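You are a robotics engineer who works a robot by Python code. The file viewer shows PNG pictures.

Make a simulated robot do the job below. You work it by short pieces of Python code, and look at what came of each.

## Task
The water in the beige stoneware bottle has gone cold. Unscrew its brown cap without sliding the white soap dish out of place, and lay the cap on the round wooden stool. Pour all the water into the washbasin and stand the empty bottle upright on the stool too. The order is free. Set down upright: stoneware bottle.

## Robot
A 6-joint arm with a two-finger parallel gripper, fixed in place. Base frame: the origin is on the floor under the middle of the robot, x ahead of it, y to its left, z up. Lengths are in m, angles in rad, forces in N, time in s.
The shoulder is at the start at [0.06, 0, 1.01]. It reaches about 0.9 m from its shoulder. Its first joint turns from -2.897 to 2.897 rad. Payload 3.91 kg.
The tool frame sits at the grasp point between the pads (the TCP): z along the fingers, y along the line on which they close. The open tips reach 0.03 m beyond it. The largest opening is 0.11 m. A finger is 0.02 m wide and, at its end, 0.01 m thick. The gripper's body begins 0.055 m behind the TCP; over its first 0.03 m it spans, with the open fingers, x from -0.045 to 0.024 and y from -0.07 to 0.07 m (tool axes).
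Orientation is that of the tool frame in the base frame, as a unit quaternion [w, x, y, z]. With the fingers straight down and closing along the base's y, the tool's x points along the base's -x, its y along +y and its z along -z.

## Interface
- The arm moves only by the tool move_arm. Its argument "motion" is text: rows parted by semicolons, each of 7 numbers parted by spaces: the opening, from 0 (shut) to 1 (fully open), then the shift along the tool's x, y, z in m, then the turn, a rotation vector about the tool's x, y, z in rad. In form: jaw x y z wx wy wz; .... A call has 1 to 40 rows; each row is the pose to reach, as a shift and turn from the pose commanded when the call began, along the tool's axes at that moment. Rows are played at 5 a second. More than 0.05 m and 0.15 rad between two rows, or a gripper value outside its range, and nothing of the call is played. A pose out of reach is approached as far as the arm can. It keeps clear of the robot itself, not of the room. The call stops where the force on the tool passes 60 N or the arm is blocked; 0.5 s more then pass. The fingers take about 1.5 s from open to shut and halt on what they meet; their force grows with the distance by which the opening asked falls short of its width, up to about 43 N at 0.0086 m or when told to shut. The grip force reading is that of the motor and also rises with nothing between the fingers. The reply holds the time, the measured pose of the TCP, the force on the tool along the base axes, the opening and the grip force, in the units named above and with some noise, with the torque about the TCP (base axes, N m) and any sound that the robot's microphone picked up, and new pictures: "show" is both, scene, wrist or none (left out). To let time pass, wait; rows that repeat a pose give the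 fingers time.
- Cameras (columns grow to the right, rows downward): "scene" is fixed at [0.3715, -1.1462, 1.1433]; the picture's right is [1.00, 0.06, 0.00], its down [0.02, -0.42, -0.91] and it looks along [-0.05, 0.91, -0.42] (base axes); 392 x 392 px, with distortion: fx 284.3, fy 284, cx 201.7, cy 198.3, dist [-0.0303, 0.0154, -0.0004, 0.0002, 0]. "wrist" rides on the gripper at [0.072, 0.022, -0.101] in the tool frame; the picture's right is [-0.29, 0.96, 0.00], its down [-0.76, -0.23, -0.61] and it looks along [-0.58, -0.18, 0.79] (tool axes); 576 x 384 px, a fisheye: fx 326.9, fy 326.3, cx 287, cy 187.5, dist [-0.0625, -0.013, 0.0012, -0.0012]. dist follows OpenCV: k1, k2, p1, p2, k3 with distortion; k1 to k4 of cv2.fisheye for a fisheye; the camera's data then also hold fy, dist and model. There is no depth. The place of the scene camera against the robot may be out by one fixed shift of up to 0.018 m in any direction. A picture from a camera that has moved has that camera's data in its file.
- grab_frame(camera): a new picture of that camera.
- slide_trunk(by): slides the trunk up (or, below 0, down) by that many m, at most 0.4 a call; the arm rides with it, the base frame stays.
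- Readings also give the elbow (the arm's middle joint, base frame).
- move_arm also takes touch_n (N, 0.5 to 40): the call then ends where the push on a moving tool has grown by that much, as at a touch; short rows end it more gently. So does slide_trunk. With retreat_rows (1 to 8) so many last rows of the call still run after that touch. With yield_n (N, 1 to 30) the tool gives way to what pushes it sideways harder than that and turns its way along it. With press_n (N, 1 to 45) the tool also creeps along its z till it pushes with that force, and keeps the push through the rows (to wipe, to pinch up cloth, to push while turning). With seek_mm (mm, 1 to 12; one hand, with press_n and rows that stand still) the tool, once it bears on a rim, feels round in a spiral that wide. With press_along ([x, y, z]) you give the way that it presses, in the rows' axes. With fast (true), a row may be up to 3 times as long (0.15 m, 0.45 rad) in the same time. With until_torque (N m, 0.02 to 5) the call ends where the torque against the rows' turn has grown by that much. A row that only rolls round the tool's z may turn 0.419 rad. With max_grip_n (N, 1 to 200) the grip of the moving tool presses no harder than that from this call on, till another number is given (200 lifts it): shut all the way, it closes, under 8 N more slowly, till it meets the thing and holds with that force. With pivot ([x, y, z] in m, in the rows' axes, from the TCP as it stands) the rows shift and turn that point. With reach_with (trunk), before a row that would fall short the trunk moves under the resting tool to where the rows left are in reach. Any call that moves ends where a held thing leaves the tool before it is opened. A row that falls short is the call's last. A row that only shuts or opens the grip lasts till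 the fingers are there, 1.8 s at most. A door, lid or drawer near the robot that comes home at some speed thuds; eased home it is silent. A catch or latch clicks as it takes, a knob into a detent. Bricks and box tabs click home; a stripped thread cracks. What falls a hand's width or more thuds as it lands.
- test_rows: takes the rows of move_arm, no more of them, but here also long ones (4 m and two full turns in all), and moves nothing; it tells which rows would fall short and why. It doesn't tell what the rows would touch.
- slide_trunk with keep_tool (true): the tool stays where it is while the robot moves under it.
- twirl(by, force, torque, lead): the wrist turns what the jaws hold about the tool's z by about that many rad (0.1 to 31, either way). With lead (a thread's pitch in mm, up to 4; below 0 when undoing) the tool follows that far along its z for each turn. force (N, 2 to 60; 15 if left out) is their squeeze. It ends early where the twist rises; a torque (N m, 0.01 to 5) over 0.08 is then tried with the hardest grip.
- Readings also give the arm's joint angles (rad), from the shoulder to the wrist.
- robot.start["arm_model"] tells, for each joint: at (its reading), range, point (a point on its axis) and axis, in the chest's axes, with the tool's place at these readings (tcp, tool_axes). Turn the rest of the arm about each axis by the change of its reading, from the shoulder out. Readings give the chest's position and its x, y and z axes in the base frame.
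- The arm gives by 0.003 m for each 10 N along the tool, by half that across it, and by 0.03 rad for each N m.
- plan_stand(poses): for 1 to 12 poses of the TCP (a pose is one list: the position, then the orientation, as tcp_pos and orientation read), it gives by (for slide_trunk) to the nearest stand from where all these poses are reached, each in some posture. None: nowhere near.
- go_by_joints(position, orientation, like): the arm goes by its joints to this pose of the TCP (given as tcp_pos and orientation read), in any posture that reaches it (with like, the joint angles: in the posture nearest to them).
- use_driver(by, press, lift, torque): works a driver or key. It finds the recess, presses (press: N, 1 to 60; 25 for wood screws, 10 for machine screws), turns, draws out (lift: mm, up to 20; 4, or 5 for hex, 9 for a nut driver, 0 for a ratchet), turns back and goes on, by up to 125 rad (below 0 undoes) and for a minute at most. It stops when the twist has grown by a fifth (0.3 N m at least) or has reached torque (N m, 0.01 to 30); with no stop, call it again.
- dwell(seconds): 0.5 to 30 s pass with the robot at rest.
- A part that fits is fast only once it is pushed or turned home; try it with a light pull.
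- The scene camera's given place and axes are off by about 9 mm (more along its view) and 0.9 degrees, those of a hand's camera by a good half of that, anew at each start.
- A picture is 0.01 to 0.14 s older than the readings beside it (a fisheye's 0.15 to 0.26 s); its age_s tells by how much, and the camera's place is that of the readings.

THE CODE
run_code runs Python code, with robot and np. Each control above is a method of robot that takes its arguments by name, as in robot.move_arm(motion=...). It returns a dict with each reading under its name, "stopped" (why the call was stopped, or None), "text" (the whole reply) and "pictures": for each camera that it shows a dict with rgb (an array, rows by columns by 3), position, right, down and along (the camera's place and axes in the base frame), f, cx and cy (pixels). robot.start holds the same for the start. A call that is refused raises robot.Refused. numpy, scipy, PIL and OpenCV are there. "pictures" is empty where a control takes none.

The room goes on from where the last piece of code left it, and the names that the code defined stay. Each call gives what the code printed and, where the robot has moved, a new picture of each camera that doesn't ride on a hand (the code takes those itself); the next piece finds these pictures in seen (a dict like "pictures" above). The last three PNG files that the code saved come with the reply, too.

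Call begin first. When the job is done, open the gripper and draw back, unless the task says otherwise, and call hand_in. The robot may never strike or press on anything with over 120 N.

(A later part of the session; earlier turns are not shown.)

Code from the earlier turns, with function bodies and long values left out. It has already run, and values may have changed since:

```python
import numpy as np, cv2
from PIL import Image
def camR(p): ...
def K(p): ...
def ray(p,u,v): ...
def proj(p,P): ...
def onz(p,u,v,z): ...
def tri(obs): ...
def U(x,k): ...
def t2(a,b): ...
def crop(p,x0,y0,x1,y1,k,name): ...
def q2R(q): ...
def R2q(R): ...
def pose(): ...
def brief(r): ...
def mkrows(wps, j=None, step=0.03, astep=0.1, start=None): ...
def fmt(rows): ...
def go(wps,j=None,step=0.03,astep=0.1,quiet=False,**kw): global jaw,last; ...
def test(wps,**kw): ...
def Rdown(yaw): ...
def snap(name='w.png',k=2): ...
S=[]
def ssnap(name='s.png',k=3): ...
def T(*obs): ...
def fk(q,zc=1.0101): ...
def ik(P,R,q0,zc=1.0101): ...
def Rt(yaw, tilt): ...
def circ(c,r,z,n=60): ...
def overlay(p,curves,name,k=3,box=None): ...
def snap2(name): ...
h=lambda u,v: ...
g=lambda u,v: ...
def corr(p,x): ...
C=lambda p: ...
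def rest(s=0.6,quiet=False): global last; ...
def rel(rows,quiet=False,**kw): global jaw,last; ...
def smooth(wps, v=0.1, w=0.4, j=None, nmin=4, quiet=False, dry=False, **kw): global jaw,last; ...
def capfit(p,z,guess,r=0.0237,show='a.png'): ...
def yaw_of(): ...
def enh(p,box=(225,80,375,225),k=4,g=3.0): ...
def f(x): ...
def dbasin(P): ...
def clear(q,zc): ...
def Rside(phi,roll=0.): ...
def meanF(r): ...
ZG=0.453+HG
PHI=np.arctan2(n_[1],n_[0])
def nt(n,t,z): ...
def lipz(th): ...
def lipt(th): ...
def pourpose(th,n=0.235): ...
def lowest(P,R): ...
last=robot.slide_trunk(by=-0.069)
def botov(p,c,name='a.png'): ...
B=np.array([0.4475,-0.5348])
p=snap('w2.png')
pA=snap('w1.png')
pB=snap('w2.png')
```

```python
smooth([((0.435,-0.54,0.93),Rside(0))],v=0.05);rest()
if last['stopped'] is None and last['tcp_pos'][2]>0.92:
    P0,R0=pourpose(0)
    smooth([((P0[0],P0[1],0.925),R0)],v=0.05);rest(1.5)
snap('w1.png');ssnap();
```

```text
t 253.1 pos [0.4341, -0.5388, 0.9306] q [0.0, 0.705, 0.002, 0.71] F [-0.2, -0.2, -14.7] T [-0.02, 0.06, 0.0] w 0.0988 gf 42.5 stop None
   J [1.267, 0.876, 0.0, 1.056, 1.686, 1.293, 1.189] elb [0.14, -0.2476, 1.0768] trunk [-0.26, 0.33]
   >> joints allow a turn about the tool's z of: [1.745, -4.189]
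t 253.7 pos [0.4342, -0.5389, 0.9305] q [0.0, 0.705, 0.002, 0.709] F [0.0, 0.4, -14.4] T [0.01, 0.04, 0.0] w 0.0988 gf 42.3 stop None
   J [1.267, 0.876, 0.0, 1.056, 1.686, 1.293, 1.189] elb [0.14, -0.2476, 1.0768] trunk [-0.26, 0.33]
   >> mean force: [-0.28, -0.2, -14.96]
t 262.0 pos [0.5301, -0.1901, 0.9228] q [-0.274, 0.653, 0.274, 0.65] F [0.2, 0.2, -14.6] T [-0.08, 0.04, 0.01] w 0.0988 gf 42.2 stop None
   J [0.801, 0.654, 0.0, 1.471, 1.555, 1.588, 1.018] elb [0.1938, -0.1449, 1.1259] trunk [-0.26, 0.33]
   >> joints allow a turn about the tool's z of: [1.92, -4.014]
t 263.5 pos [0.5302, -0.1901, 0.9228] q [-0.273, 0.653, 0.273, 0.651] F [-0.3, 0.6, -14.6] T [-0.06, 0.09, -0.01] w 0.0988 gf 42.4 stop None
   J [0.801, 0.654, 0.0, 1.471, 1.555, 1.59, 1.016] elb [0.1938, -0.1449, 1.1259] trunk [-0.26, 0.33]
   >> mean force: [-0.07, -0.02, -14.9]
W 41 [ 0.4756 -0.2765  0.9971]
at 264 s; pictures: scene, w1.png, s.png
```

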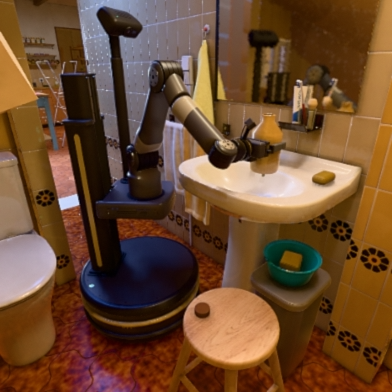

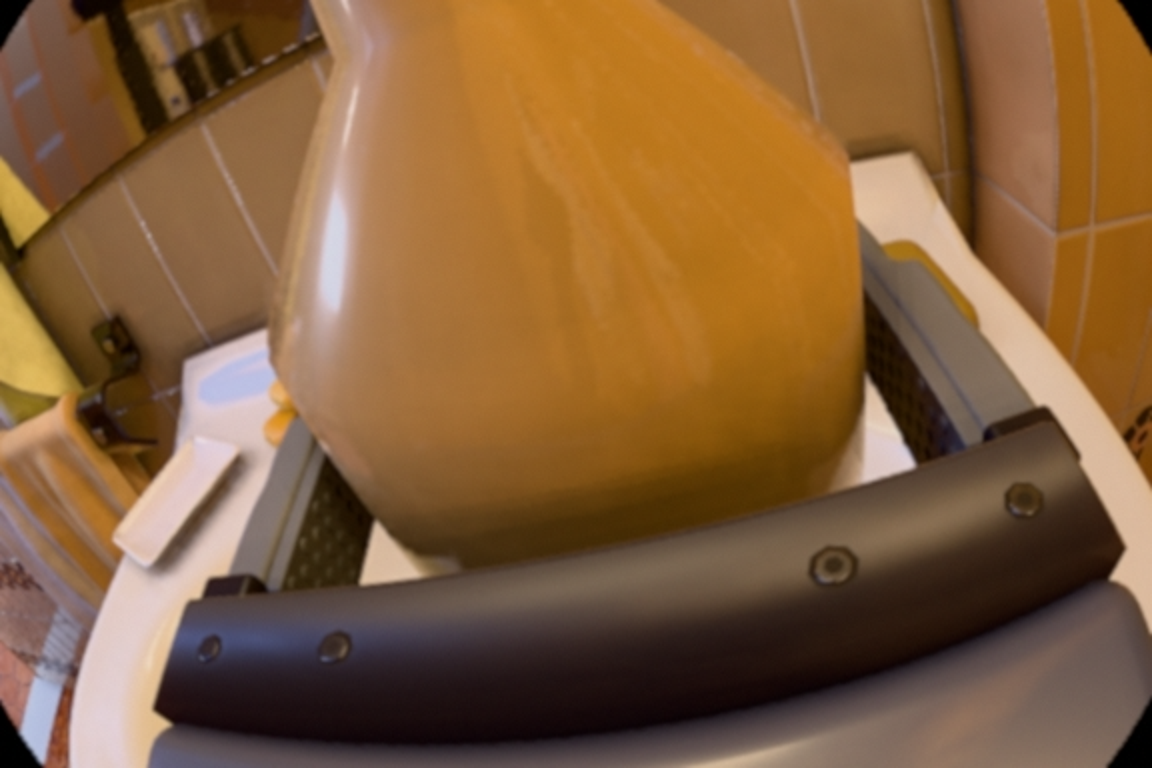

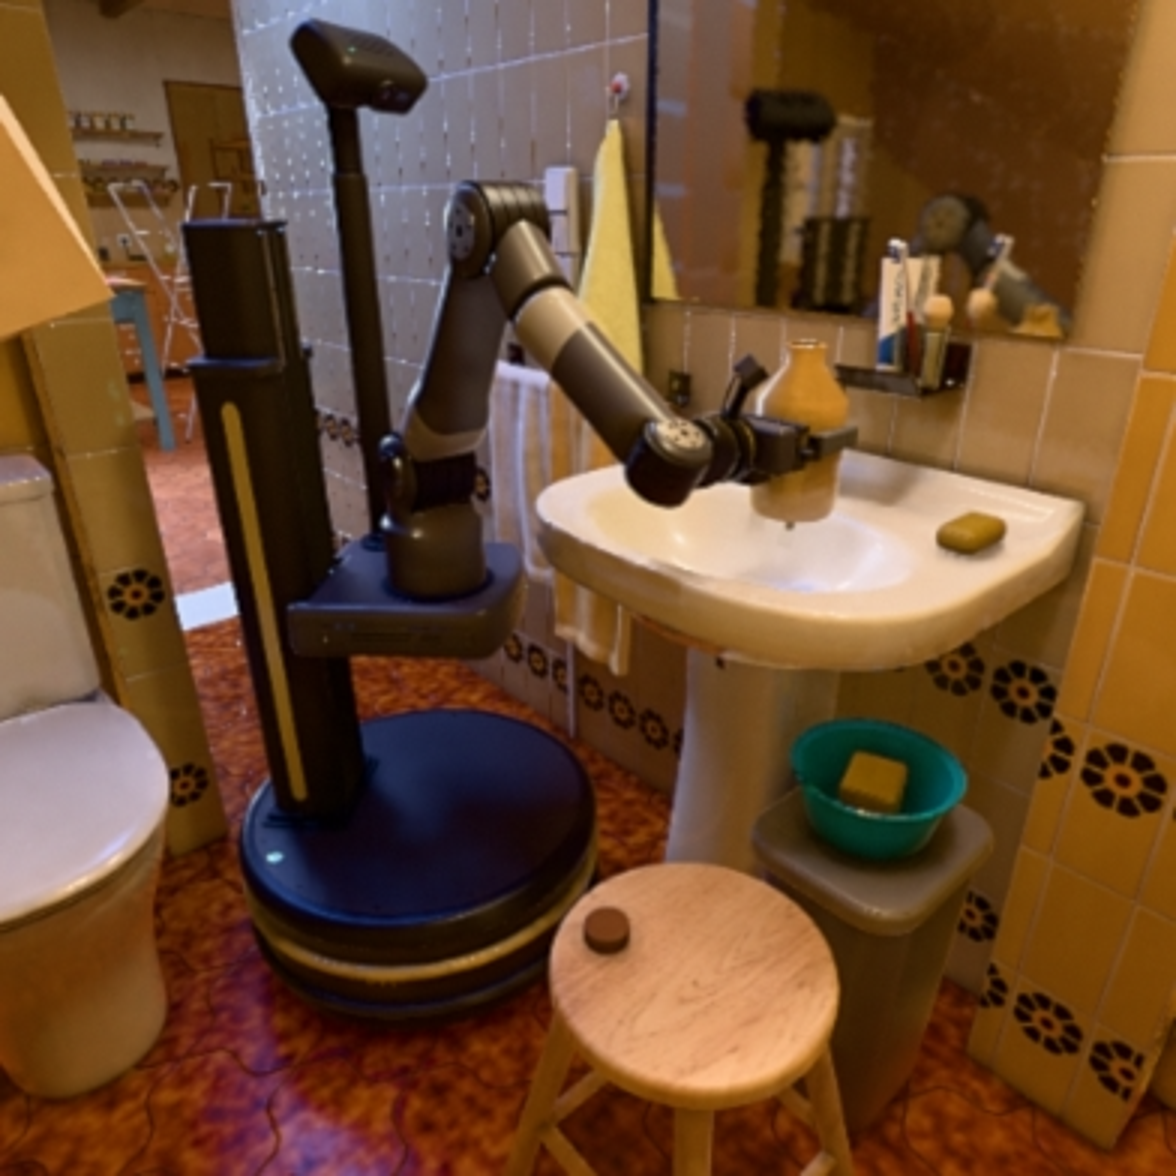

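```python
def lipt(th): return np.interp(th,[0,30,60,90,120,180],[0.485,0.465,0.455,0.455,0.45,0.44])
TH=0
def tilt(th,w=0.15,wait=1.0):
    global TH
    n=max(1,int(abs(th-TH)/5))
    smooth([pourpose(a) for a in np.linspace(TH,th,n+1)[1:]],v=0.04,w=w,quiet=True)
    st=last['stopped'];txt=[l for l in last['text'].split('\n') if 'sound' in l or 'heard' in l]
    TH=th;r=rest(wait,quiet=True)
    print(th,r['time'],r['tcp_pos'],r['mean force'],r['torque'],r['grip_width'],st,txt,[l for l in r['text'].split('\n') if 'sound' in l or 'heard' in l])
    return r
def sc(box=(195,95,335,215),k=4):
    p=robot.grab_frame(camera='scene')['pictures']['scene'];S.append(p)
    return cv2.resize(p['rgb'][box[1]:box[3],box[0]:box[2]],None,fx=k,fy=k,interpolation=cv2.INTER_CUBIC)
ims=[]
for th in (30,45,52,58):
    r=tilt(th,w=0.2 if th<=45 else 0.08);ims.append(sc())
    if r['mean force'][2]>-14.4: break
while len(ims)<4: ims.append(ims[-1]*0)
Image.fromarray(np.vstack([np.hstack(ims[:2]),np.hstack(ims[2:])])).save('m.png');snap('w1.png');
```

```text
30 267.5 [0.5437, -0.2022, 0.9256] [-0.2, -0.03, -15.19] [0.06, 0.15, -0.02] 0.0988 None [] []
45 270.2 [0.5509, -0.2123, 0.9181] [0.03, -0.16, -15.12] [0.1, 0.21, 0.04] 0.0988 None [] []
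52 273.3 [0.5508, -0.2114, 0.9148] [0.0, 0.19, -15.03] [0.12, 0.25, 0.01] 0.0988 None [] []
58 276.1 [0.5546, -0.2152, 0.9063] [-0.12, 0.2, -14.95] [0.16, 0.27, -0.01] 0.0988 None [] []
W 42 [ 0.4495 -0.2531  0.9627]
at 276 s; pictures: scene, m.png, w1.png
```

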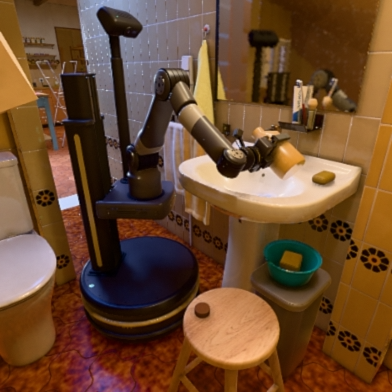

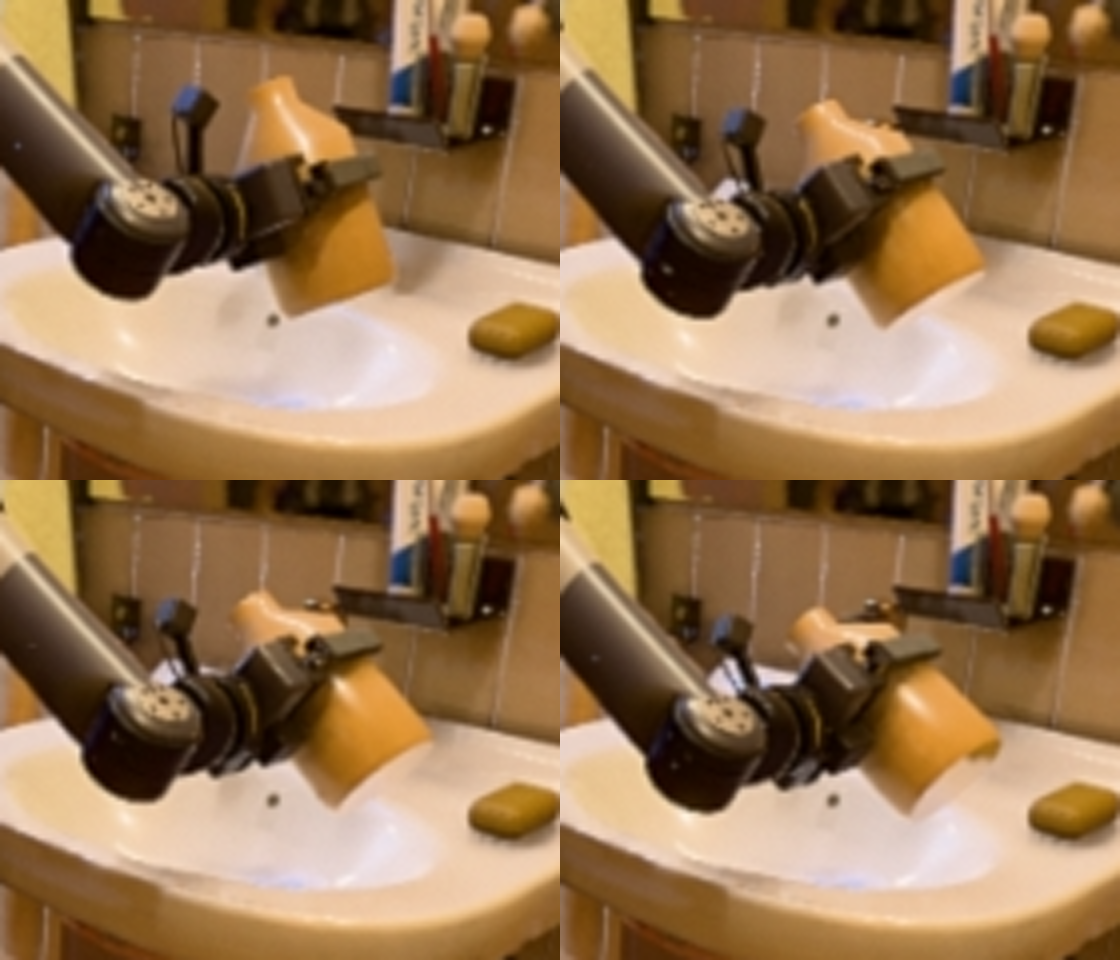

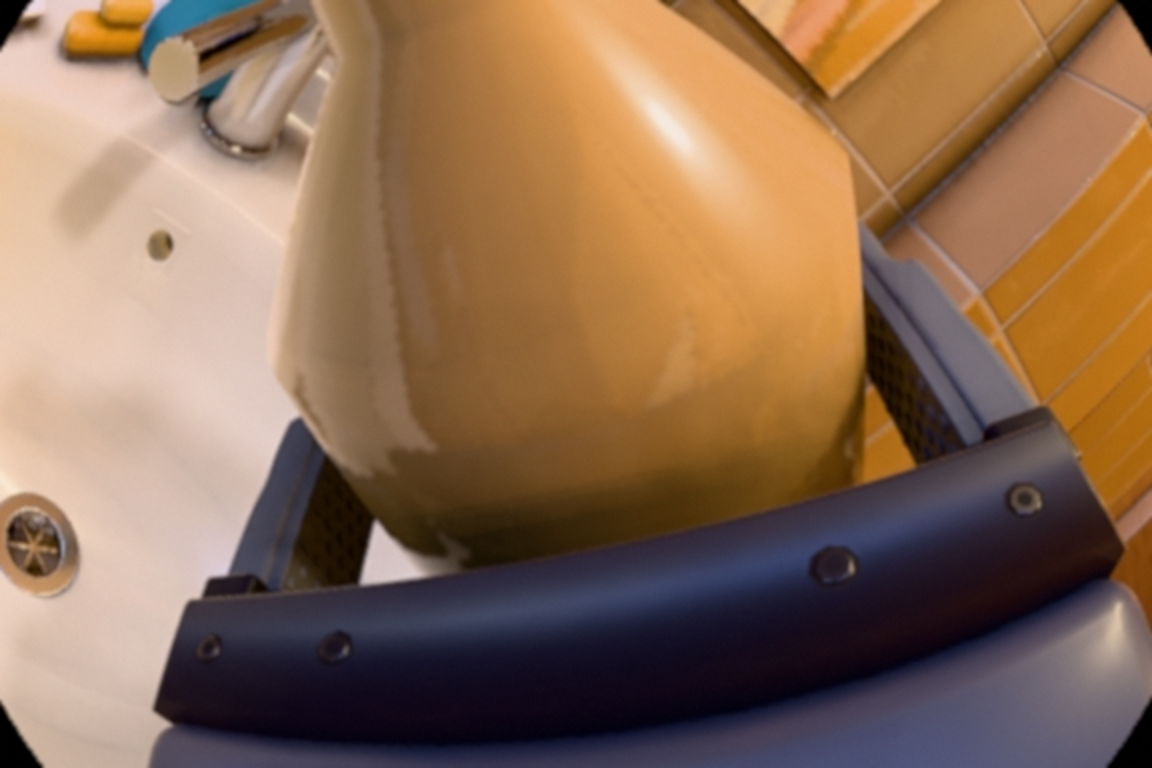

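```python
ims=[]
for th in (63,68,73,78):
    r=tilt(th,w=0.08);ims.append(sc())
    if r['mean force'][2]>-14.3: break
while len(ims)<4: ims.append(ims[-1]*0)
Image.fromarray(np.vstack([np.hstack(ims[:2]),np.hstack(ims[2:])])).save('m.png');snap('w1.png');
```

```text
63 278.6 [0.5558, -0.2149, 0.8998] [-0.08, -0.14, -14.79] [0.15, 0.22, -0.01] 0.0988 None [] []
68 281.6 [0.5558, -0.2151, 0.8944] [-0.12, -0.09, -14.43] [0.14, 0.27, 0.02] 0.0988 None [] []
73 284.4 [0.5592, -0.2186, 0.8924] [0.04, 0.14, -13.83] [0.17, 0.25, 0.01] 0.0988 None [] []
W 43 [ 0.444  -0.2479  0.9357]
at 285 s; pictures: scene, m.png, w1.png
```

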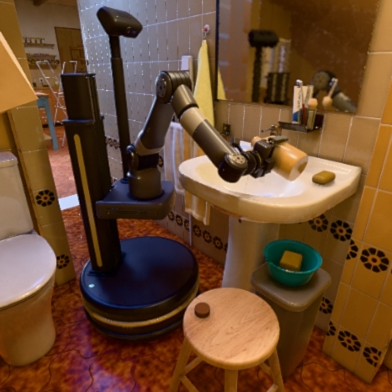

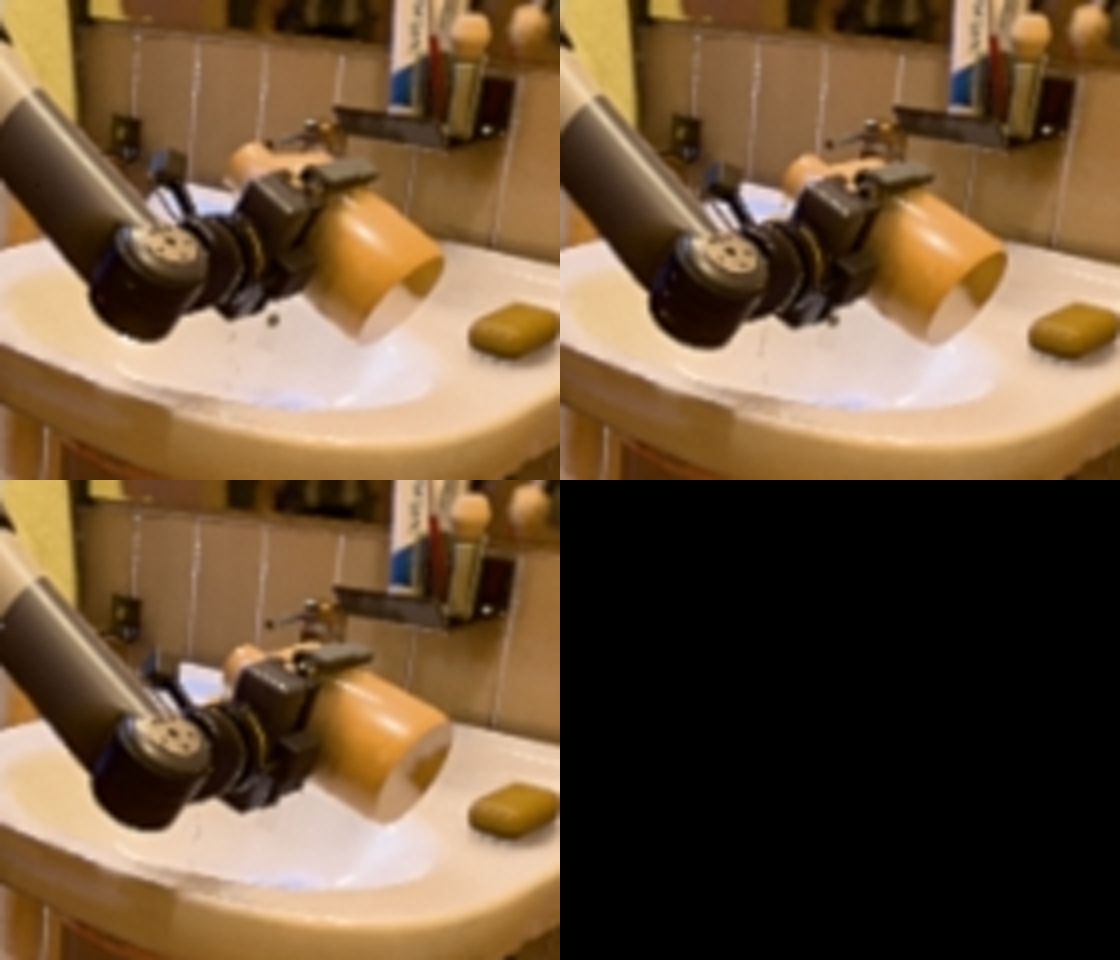

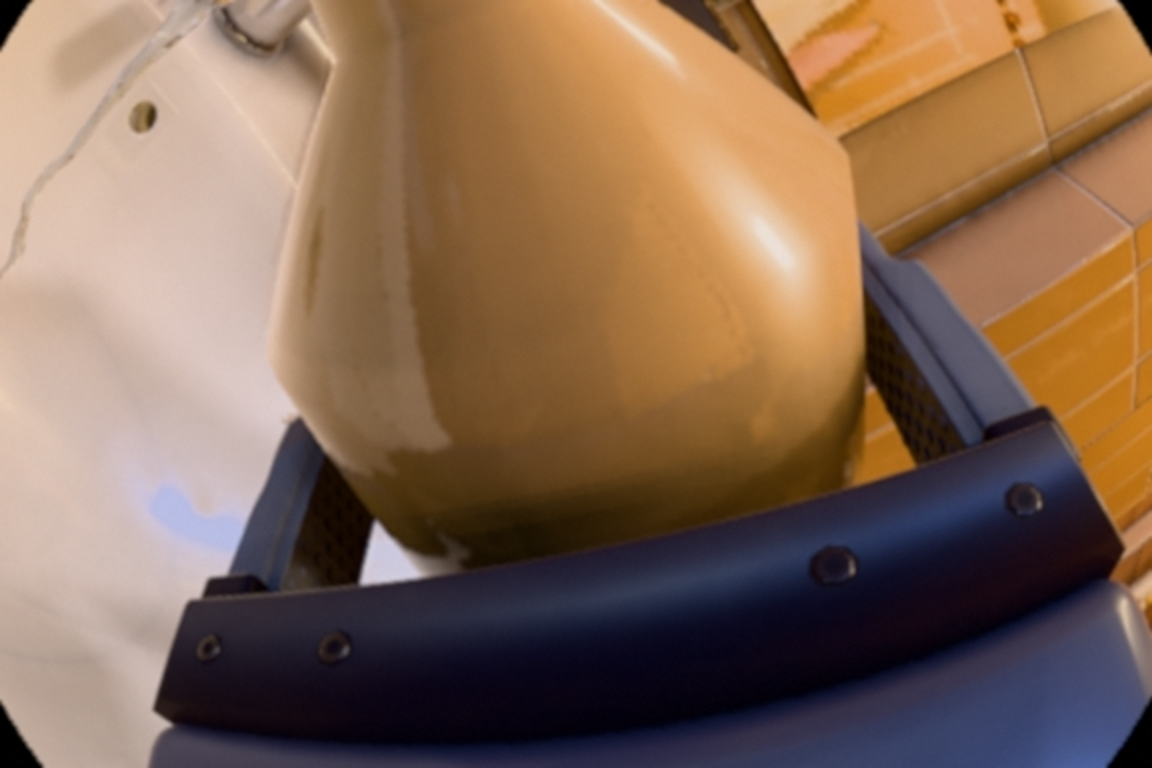

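```python
ims=[];ws=[]
for th in (78,83,88,93):
    r=tilt(th,w=0.06,wait=1.5);ims.append(sc());ws.append(snap('w1.png')['rgb'])
Image.fromarray(np.vstack([np.hstack(ims[:2]),np.hstack(ims[2:])])).save('m.png')
Image.fromarray(np.vstack([np.hstack(ws[:2]),np.hstack(ws[2:])])).save('w1.png')
```

```text
78 290.8 [0.5559, -0.2187, 0.8895] [-0.07, 0.23, -12.99] [0.18, 0.26, -0.02] 0.0988 None [] []
W 44 [ 0.4397 -0.2436  0.9266]
83 294.7 [0.5567, -0.2168, 0.8893] [-0.06, -0.16, -11.53] [0.11, 0.21, 0.01] 0.0988 None [] []
W 45 [ 0.4362 -0.2413  0.9198]
88 298.4 [0.5572, -0.2166, 0.887] [0.18, 0.25, -10.64] [0.1, 0.17, 0.0] 0.0988 None [] []
W 46 [ 0.4359 -0.2392  0.9118]
93 302.6 [0.554, -0.2123, 0.8881] [0.04, -0.19, -9.16] [0.1, 0.12, 0.0] 0.0988 None [] []
W 47 [ 0.433  -0.2348  0.9055]
at 303 s; pictures: scene, m.png, w1.png
```

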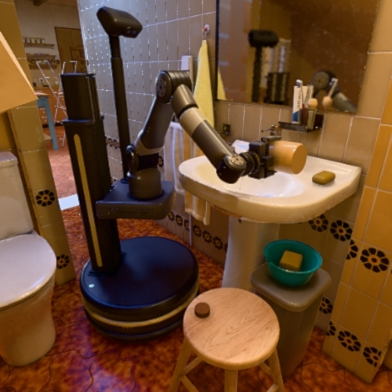

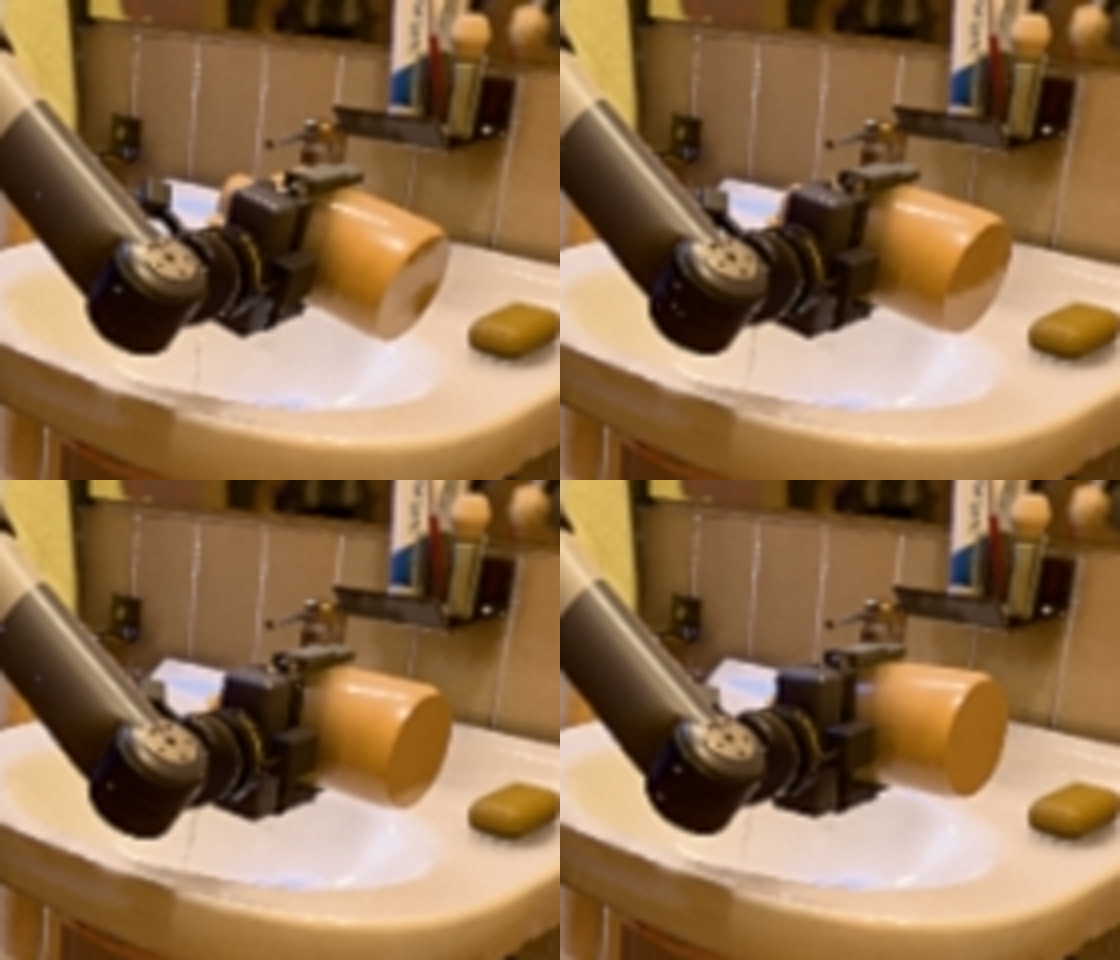

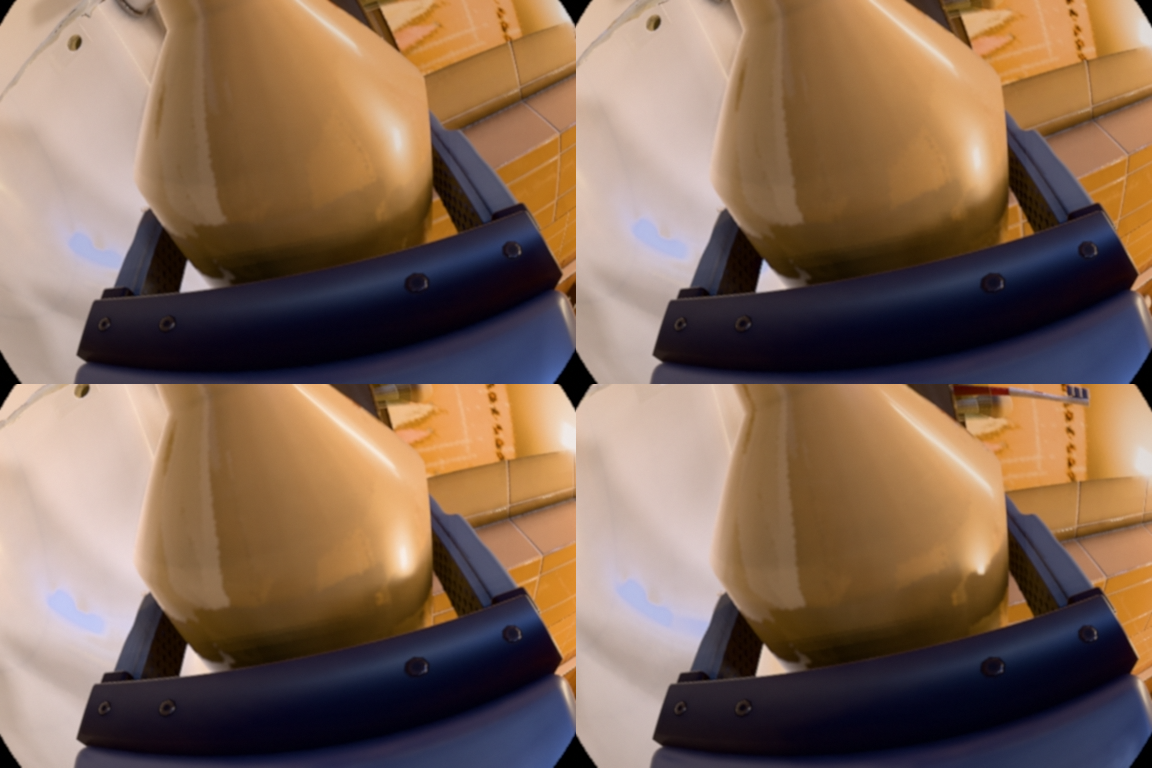

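```python
ims=[]
for th in (98,104,111,120,132,145):
    r=tilt(th,w=0.07 if th<125 else 0.12,wait=1.5)
    if th in (98,111,132,145): ims.append(sc())
    if last['stopped']: break
Image.fromarray(np.vstack([np.hstack(ims[:2]),np.hstack(ims[2:])])).save('m.png');snap('w1.png');
```

```text
98 308.5 [0.5524, -0.2133, 0.8923] [0.03, 0.06, -8.36] [0.08, 0.08, -0.03] 0.0988 None [] []
104 312.0 [0.5473, -0.2083, 0.8932] [0.06, 0.02, -6.96] [0.07, 0.12, 0.02] 0.0991 None [] []
111 315.7 [0.5447, -0.2036, 0.8975] [0.05, 0.04, -6.56] [0.02, 0.1, 0.02] 0.0991 None [] []
120 319.9 [0.5357, -0.1974, 0.9073] [-0.34, 0.0, -6.1] [0.07, 0.12, -0.01] 0.0991 None [] []
132 323.8 [0.5241, -0.185, 0.9171] [-0.21, 0.13, -6.1] [0.03, 0.09, -0.03] 0.0991 None [] []
145 327.9 [0.5076, -0.1691, 0.928] [-0.19, 0.04, -6.02] [0.0, 0.09, -0.03] 0.0991 None [] []
W 48 [ 0.3971 -0.2012  0.8824]
at 328 s; pictures: scene, m.png, w1.png
```

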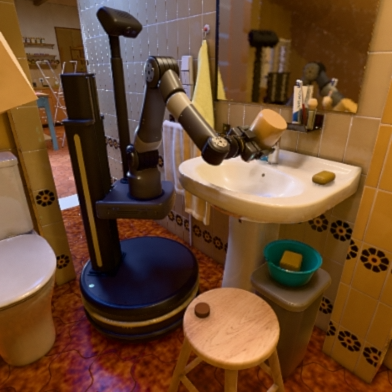

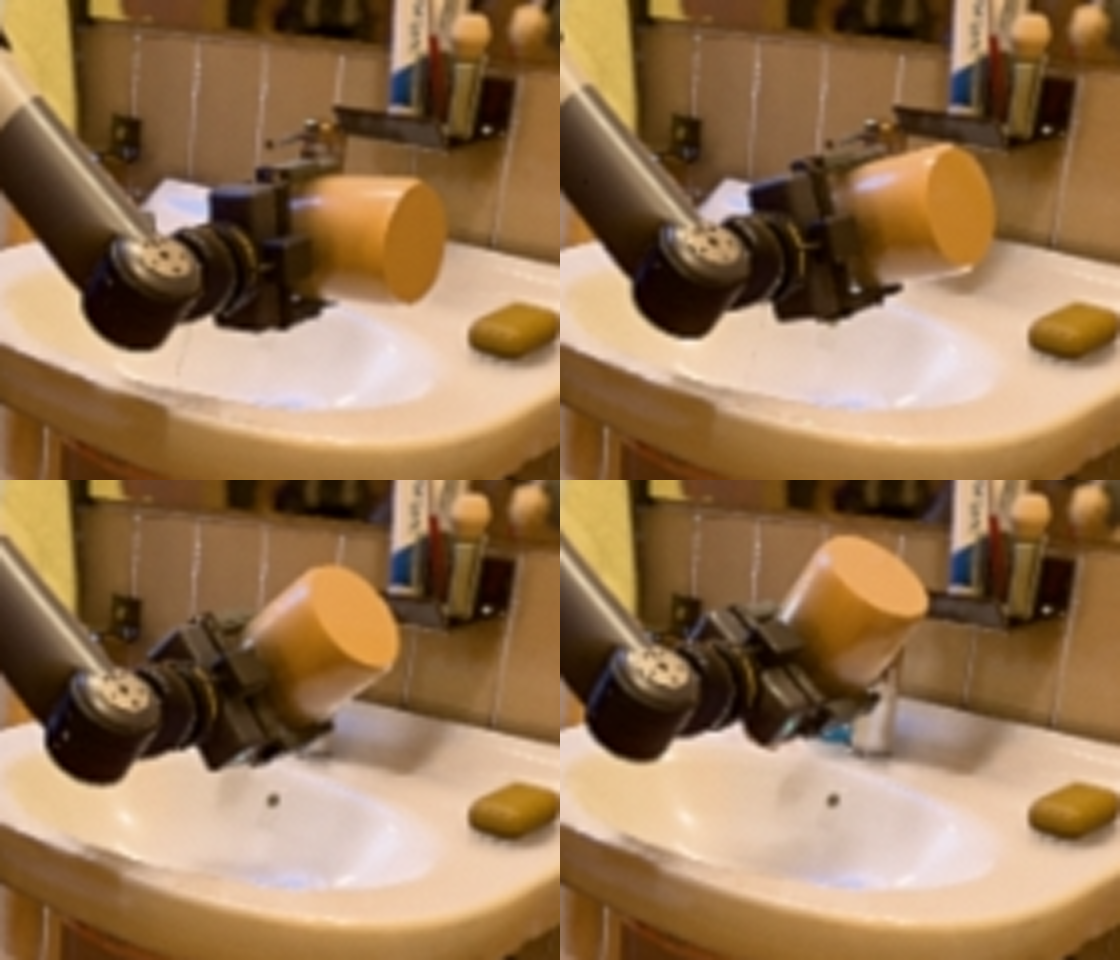

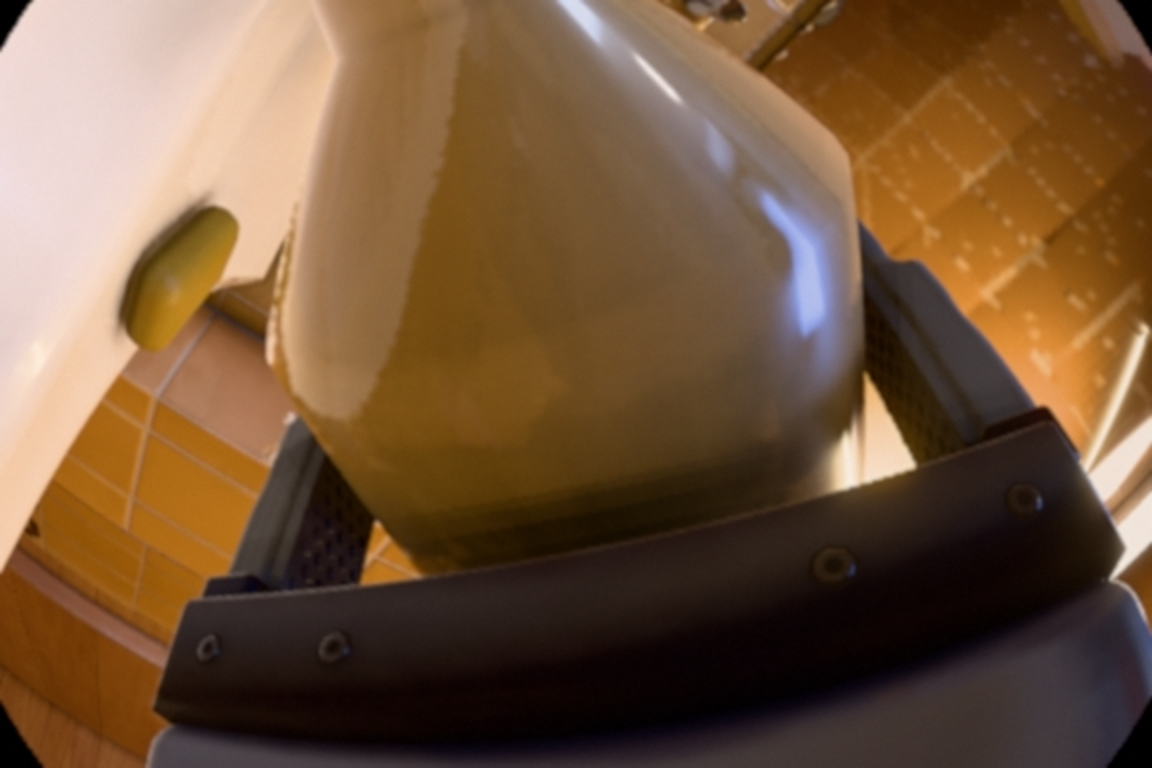

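```python
r=tilt(170,w=0.15,wait=6.0);ims=[sc()]
r=rest(3.0)
r=tilt(90,w=0.25,wait=0.6);ims.append(sc())
r=tilt(0,w=0.25,wait=2.0);ims.append(sc())
P,R=pose();smooth([((P[0],P[1],0.935),Rside(PHI))],v=0.04,quiet=True);rest(2.0);ims.append(sc())
Image.fromarray(np.vstack([np.hstack(ims[:2]),np.hstack(ims[2:])])).save('m.png');snap('w1.png');
```

```text
170 337.5 [0.4787, -0.1393, 0.9344] [-0.05, 0.14, -6.18] [-0.01, 0.06, 0.02] 0.0991 None [] []
t 340.5 pos [0.4787, -0.1393, 0.9344] q [0.625, -0.212, 0.675, 0.329] F [0.4, 0.5, -6.4] T [0.03, 0.05, -0.01] w 0.0991 gf 42.1 stop None
   J [0.805, 0.475, 0.0, 1.724, 1.557, 1.588, -2.023] elb [0.1563, -0.0968, 1.1575] trunk [-0.26, 0.33]
   >> mean force: [0.13, 0.05, -6.03]
90 347.1 [0.556, -0.2149, 0.8869] [-0.2, 0.4, -6.06] [0.08, 0.13, -0.02] 0.0991 None [] []
0 355.7 [0.5257, -0.1857, 0.9073] [-0.07, -0.17, -6.27] [0.01, 0.0, 0.0] 0.0991 None [] []
t 358.8 pos [0.5254, -0.185, 0.935] q [-0.272, 0.653, 0.272, 0.653] F [0.6, -0.3, -5.6] T [-0.01, 0.02, 0.0] w 0.0991 gf 41.7 stop None
   J [0.801, 0.621, 0.0, 1.489, 1.559, 1.588, 1.03] elb [0.1892, -0.1352, 1.1348] trunk [-0.26, 0.33]
   >> mean force: [0.07, 0.06, -6.14]
W 49 [ 0.4692 -0.2719  1.007 ]
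at 359 s; pictures: scene, m.png, w1.png
```

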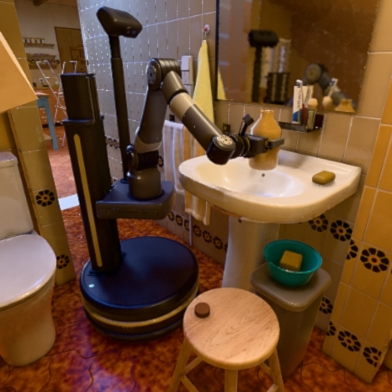

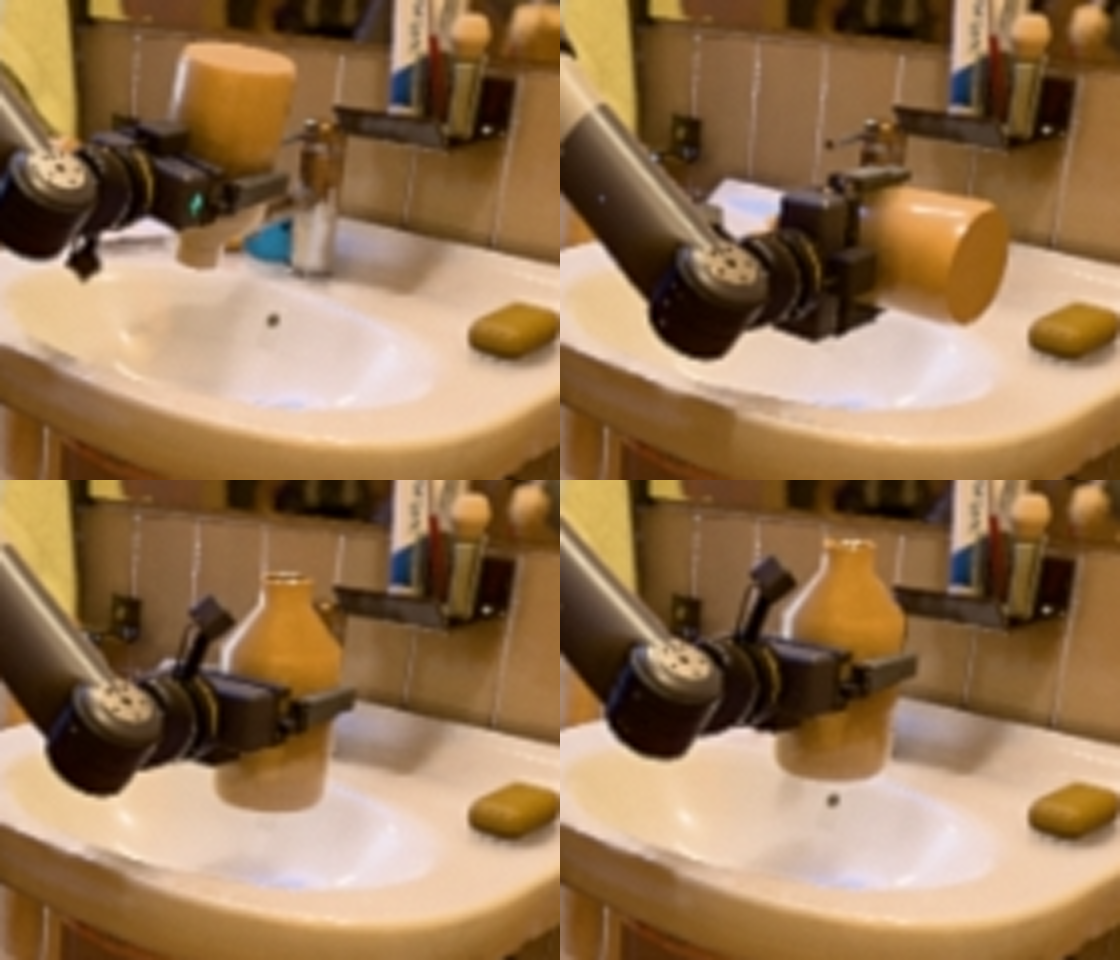

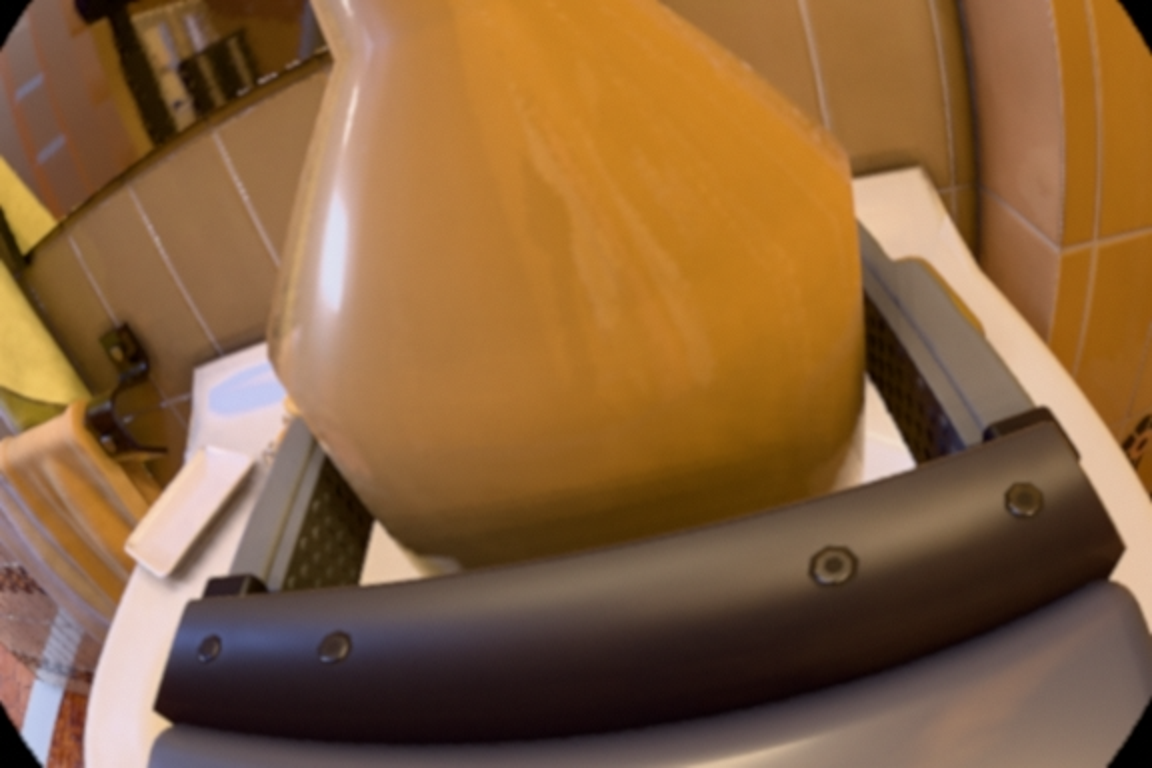

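```python
smooth([((0.435,-0.54,0.935),Rside(0))],v=0.06,quiet=True);rest()
smooth([((0.442,-0.53,0.57),Rside(0))],v=0.06,quiet=True);rest()
go([((0.442,-0.53,0.535),Rside(0))],step=0.0015,touch_n=4);rest()
snap('w1.png');ssnap();
```

```text
t 366.7 pos [0.4372, -0.5415, 0.9357] q [0.0, 0.708, -0.001, 0.706] F [0.5, -0.6, -4.9] T [-0.03, 0.06, -0.03] w 0.0991 gf 41.4 stop None
   J [1.265, 0.874, 0.0, 1.037, 1.672, 1.283, 1.218] elb [0.1391, -0.2493, 1.0773] trunk [-0.26, 0.33]
   >> mean force: [-0.15, 0.13, -6.44]
t 373.8 pos [0.4411, -0.5291, 0.5702] q [-0.001, 0.709, 0.0, 0.706] F [0.0, -0.5, -6.0] T [-0.02, 0.06, 0.0] w 0.0991 gf 41.9 stop None
   J [1.251, 1.576, 0.0, 0.866, 1.817, 1.367, 0.674] elb [0.1758, -0.3445, 0.8462] trunk [-0.26, 0.33]
   >> mean force: [-0.16, 0.06, -6.12]
t 378.6 pos [0.4423, -0.5286, 0.5422] q [0.0, 0.707, -0.001, 0.707] F [0.2, 0.0, -3.9] T [-0.05, 0.11, 0.03] w 0.0991 gf 42.0 stop stopped in row 21: the force on the tool changed by as much as was asked; the commanded pose now lies on the row's line, as far along as the tool got
   J [1.248, 1.655, 0.0, 0.791, 1.82, 1.368, 0.672] elb [0.1786, -0.3463, 0.8194] trunk [-0.261, 0.329]
   >> joints allow a turn about the tool's z of: [2.269, -3.665]
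   >> stopped in row 21: the force on the tool changed by as much as was asked; the commanded pose now lies on the row's line, as far along as the tool got
t 379.1 pos [0.4423, -0.5285, 0.5422] q [-0.001, 0.707, 0.0, 0.707] F [-0.4, -0.7, -4.4] T [-0.04, 0.11, 0.0] w 0.0991 gf 41.3 stop None
   J [1.248, 1.655, 0.0, 0.791, 1.822, 1.368, 0.67] elb [0.1786, -0.3463, 0.8194] trunk [-0.261, 0.329]
   >> mean force: [-0.22, -0.5, -4.62]
W 50 [ 0.3419 -0.5516  0.614 ]
at 379 s; pictures: scene, w1.png, s.png
```

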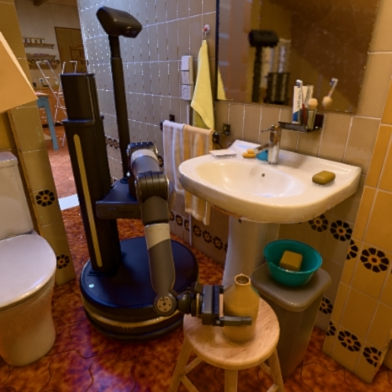

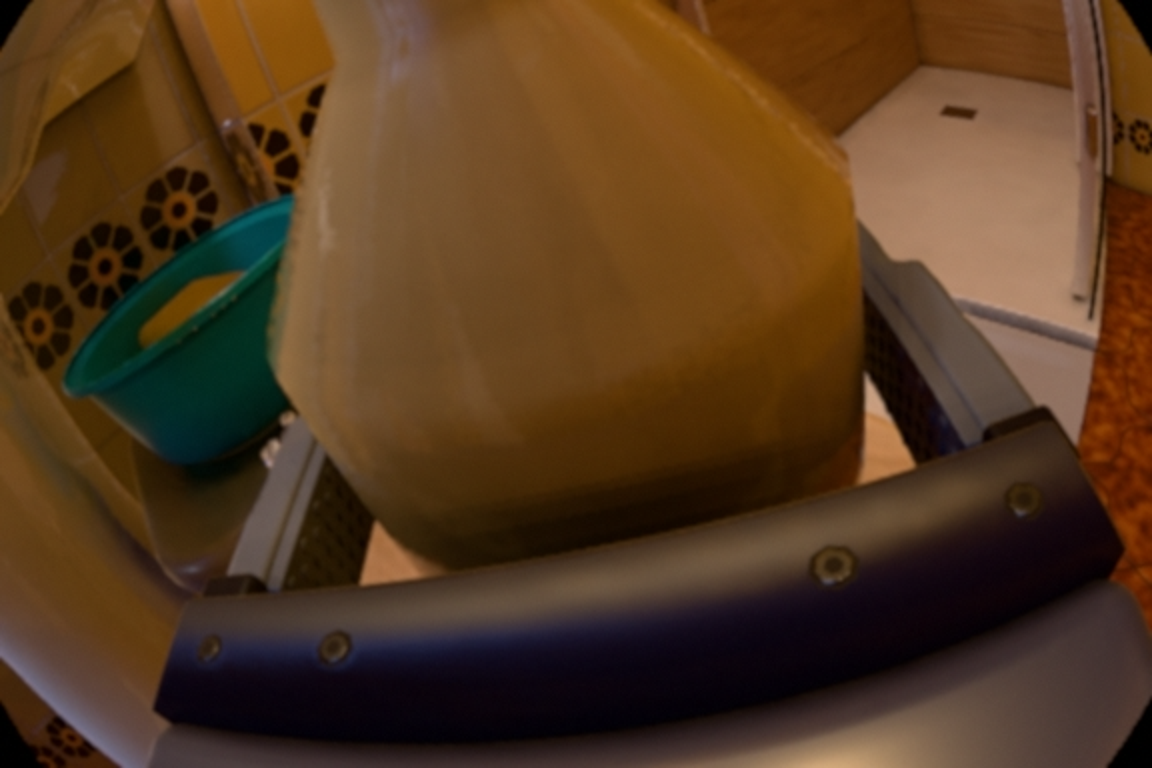

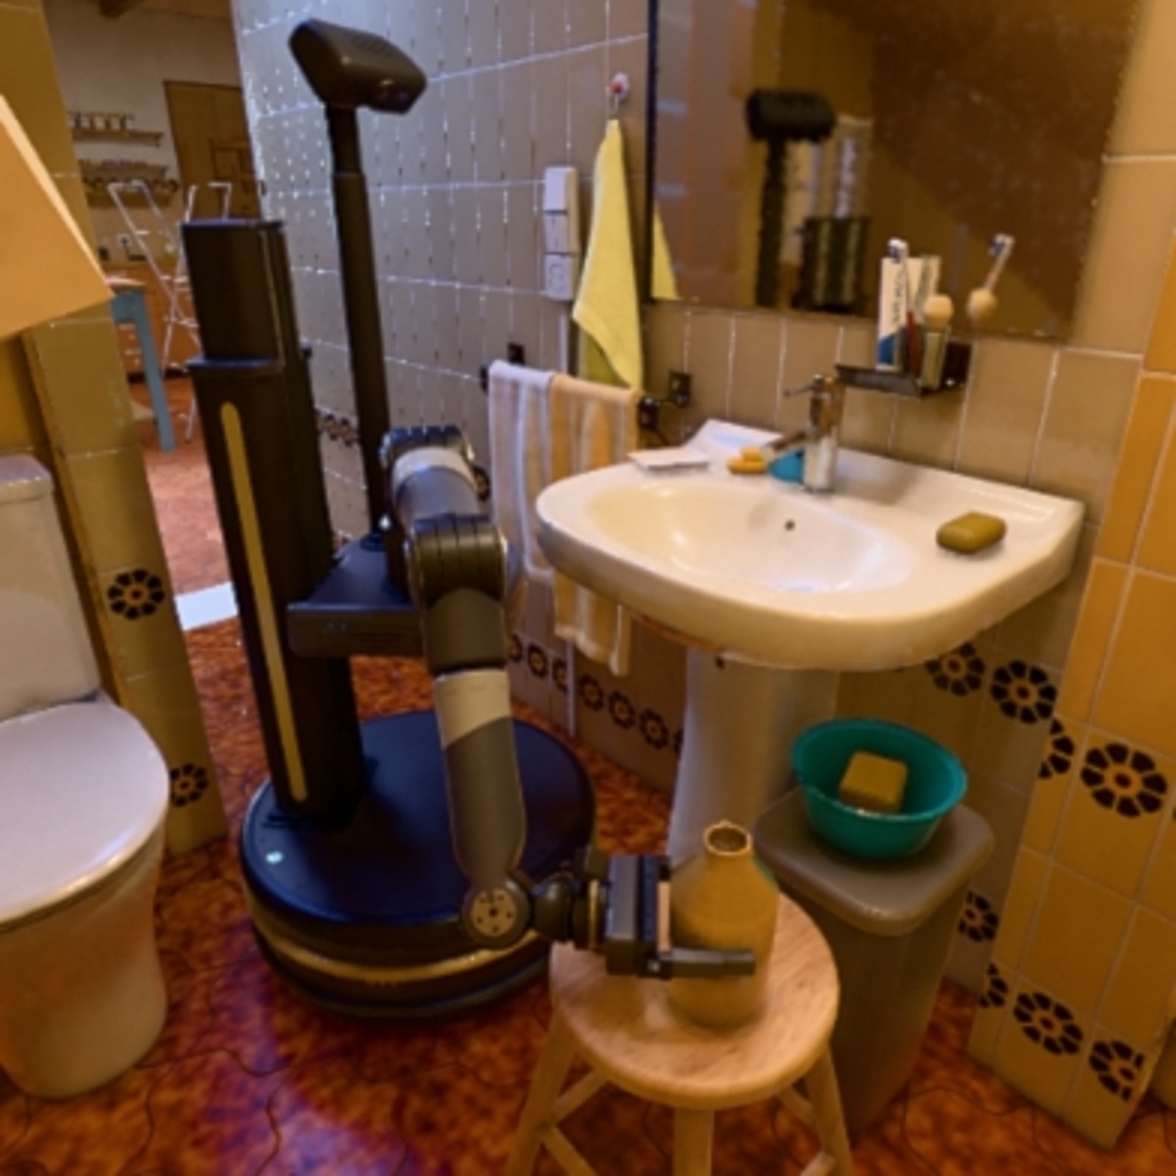

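```python
rel([[0,-0.0007,0,0,0,0,0]],quiet=True);rest()
rel([[1,0,0,0,0,0,0]]*2,quiet=True);rest()
snap('w1.png')
if last['grip_width']>0.108:
    rel([[1,min(0.0005*i,0.006),0,-0.005*i,0,0,0] for i in range(1,28)],touch_n=3);rest()
snap('w2.png');ssnap();
```

```text
t 380.1 pos [0.4422, -0.5287, 0.5423] q [-0.002, 0.706, 0.001, 0.708] F [1.5, 2.9, -0.4] T [0.02, 0.09, -0.01] w 0.0991 gf 41.4 stop None
   J [1.248, 1.656, 0.0, 0.787, 1.822, 1.37, 0.674] elb [0.1786, -0.3463, 0.8194] trunk [-0.261, 0.329]
   >> mean force: [1.0, 1.74, -0.7]
t 382.9 pos [0.4426, -0.5286, 0.5425] q [-0.001, 0.706, 0.0, 0.708] F [-0.2, 0.8, 0.2] T [0.03, 0.0, -0.02] w 0.1101 gf 0.2 stop None
   J [1.246, 1.655, 0.0, 0.789, 1.822, 1.368, 0.674] elb [0.1786, -0.3463, 0.8194] trunk [-0.26, 0.33]
   >> mean force: [-0.09, -0.12, 0.22]
W 51 [ 0.3421 -0.5517  0.6141]
t 388.6 pos [0.3069, -0.5299, 0.5478] q [0.0, 0.706, -0.001, 0.708] F [0.4, 0.4, -0.5] T [0.03, -0.01, -0.01] w 0.1101 gf 0.1 stop None
   J [1.491, 1.597, 0.0, 0.937, 1.635, 1.529, 0.606] elb [0.0903, -0.3656, 0.8395] trunk [-0.26, 0.33]
   >> joints allow a turn about the tool's z of: [2.269, -3.491]
t 389.2 pos [0.307, -0.5299, 0.5478] q [-0.002, 0.706, 0.001, 0.708] F [0.8, 0.1, -0.7] T [0.0, -0.01, -0.02] w 0.1101 gf 0.0 stop None
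   J [1.491, 1.599, 0.0, 0.937, 1.637, 1.529, 0.606] elb [0.0903, -0.3656, 0.8395] trunk [-0.26, 0.33]
   >> mean force: [-0.27, 0.23, 0.1]
W 52 [ 0.206  -0.5525  0.6191]
at 389 s; pictures: scene, w1.png, w2.png, s.png
```

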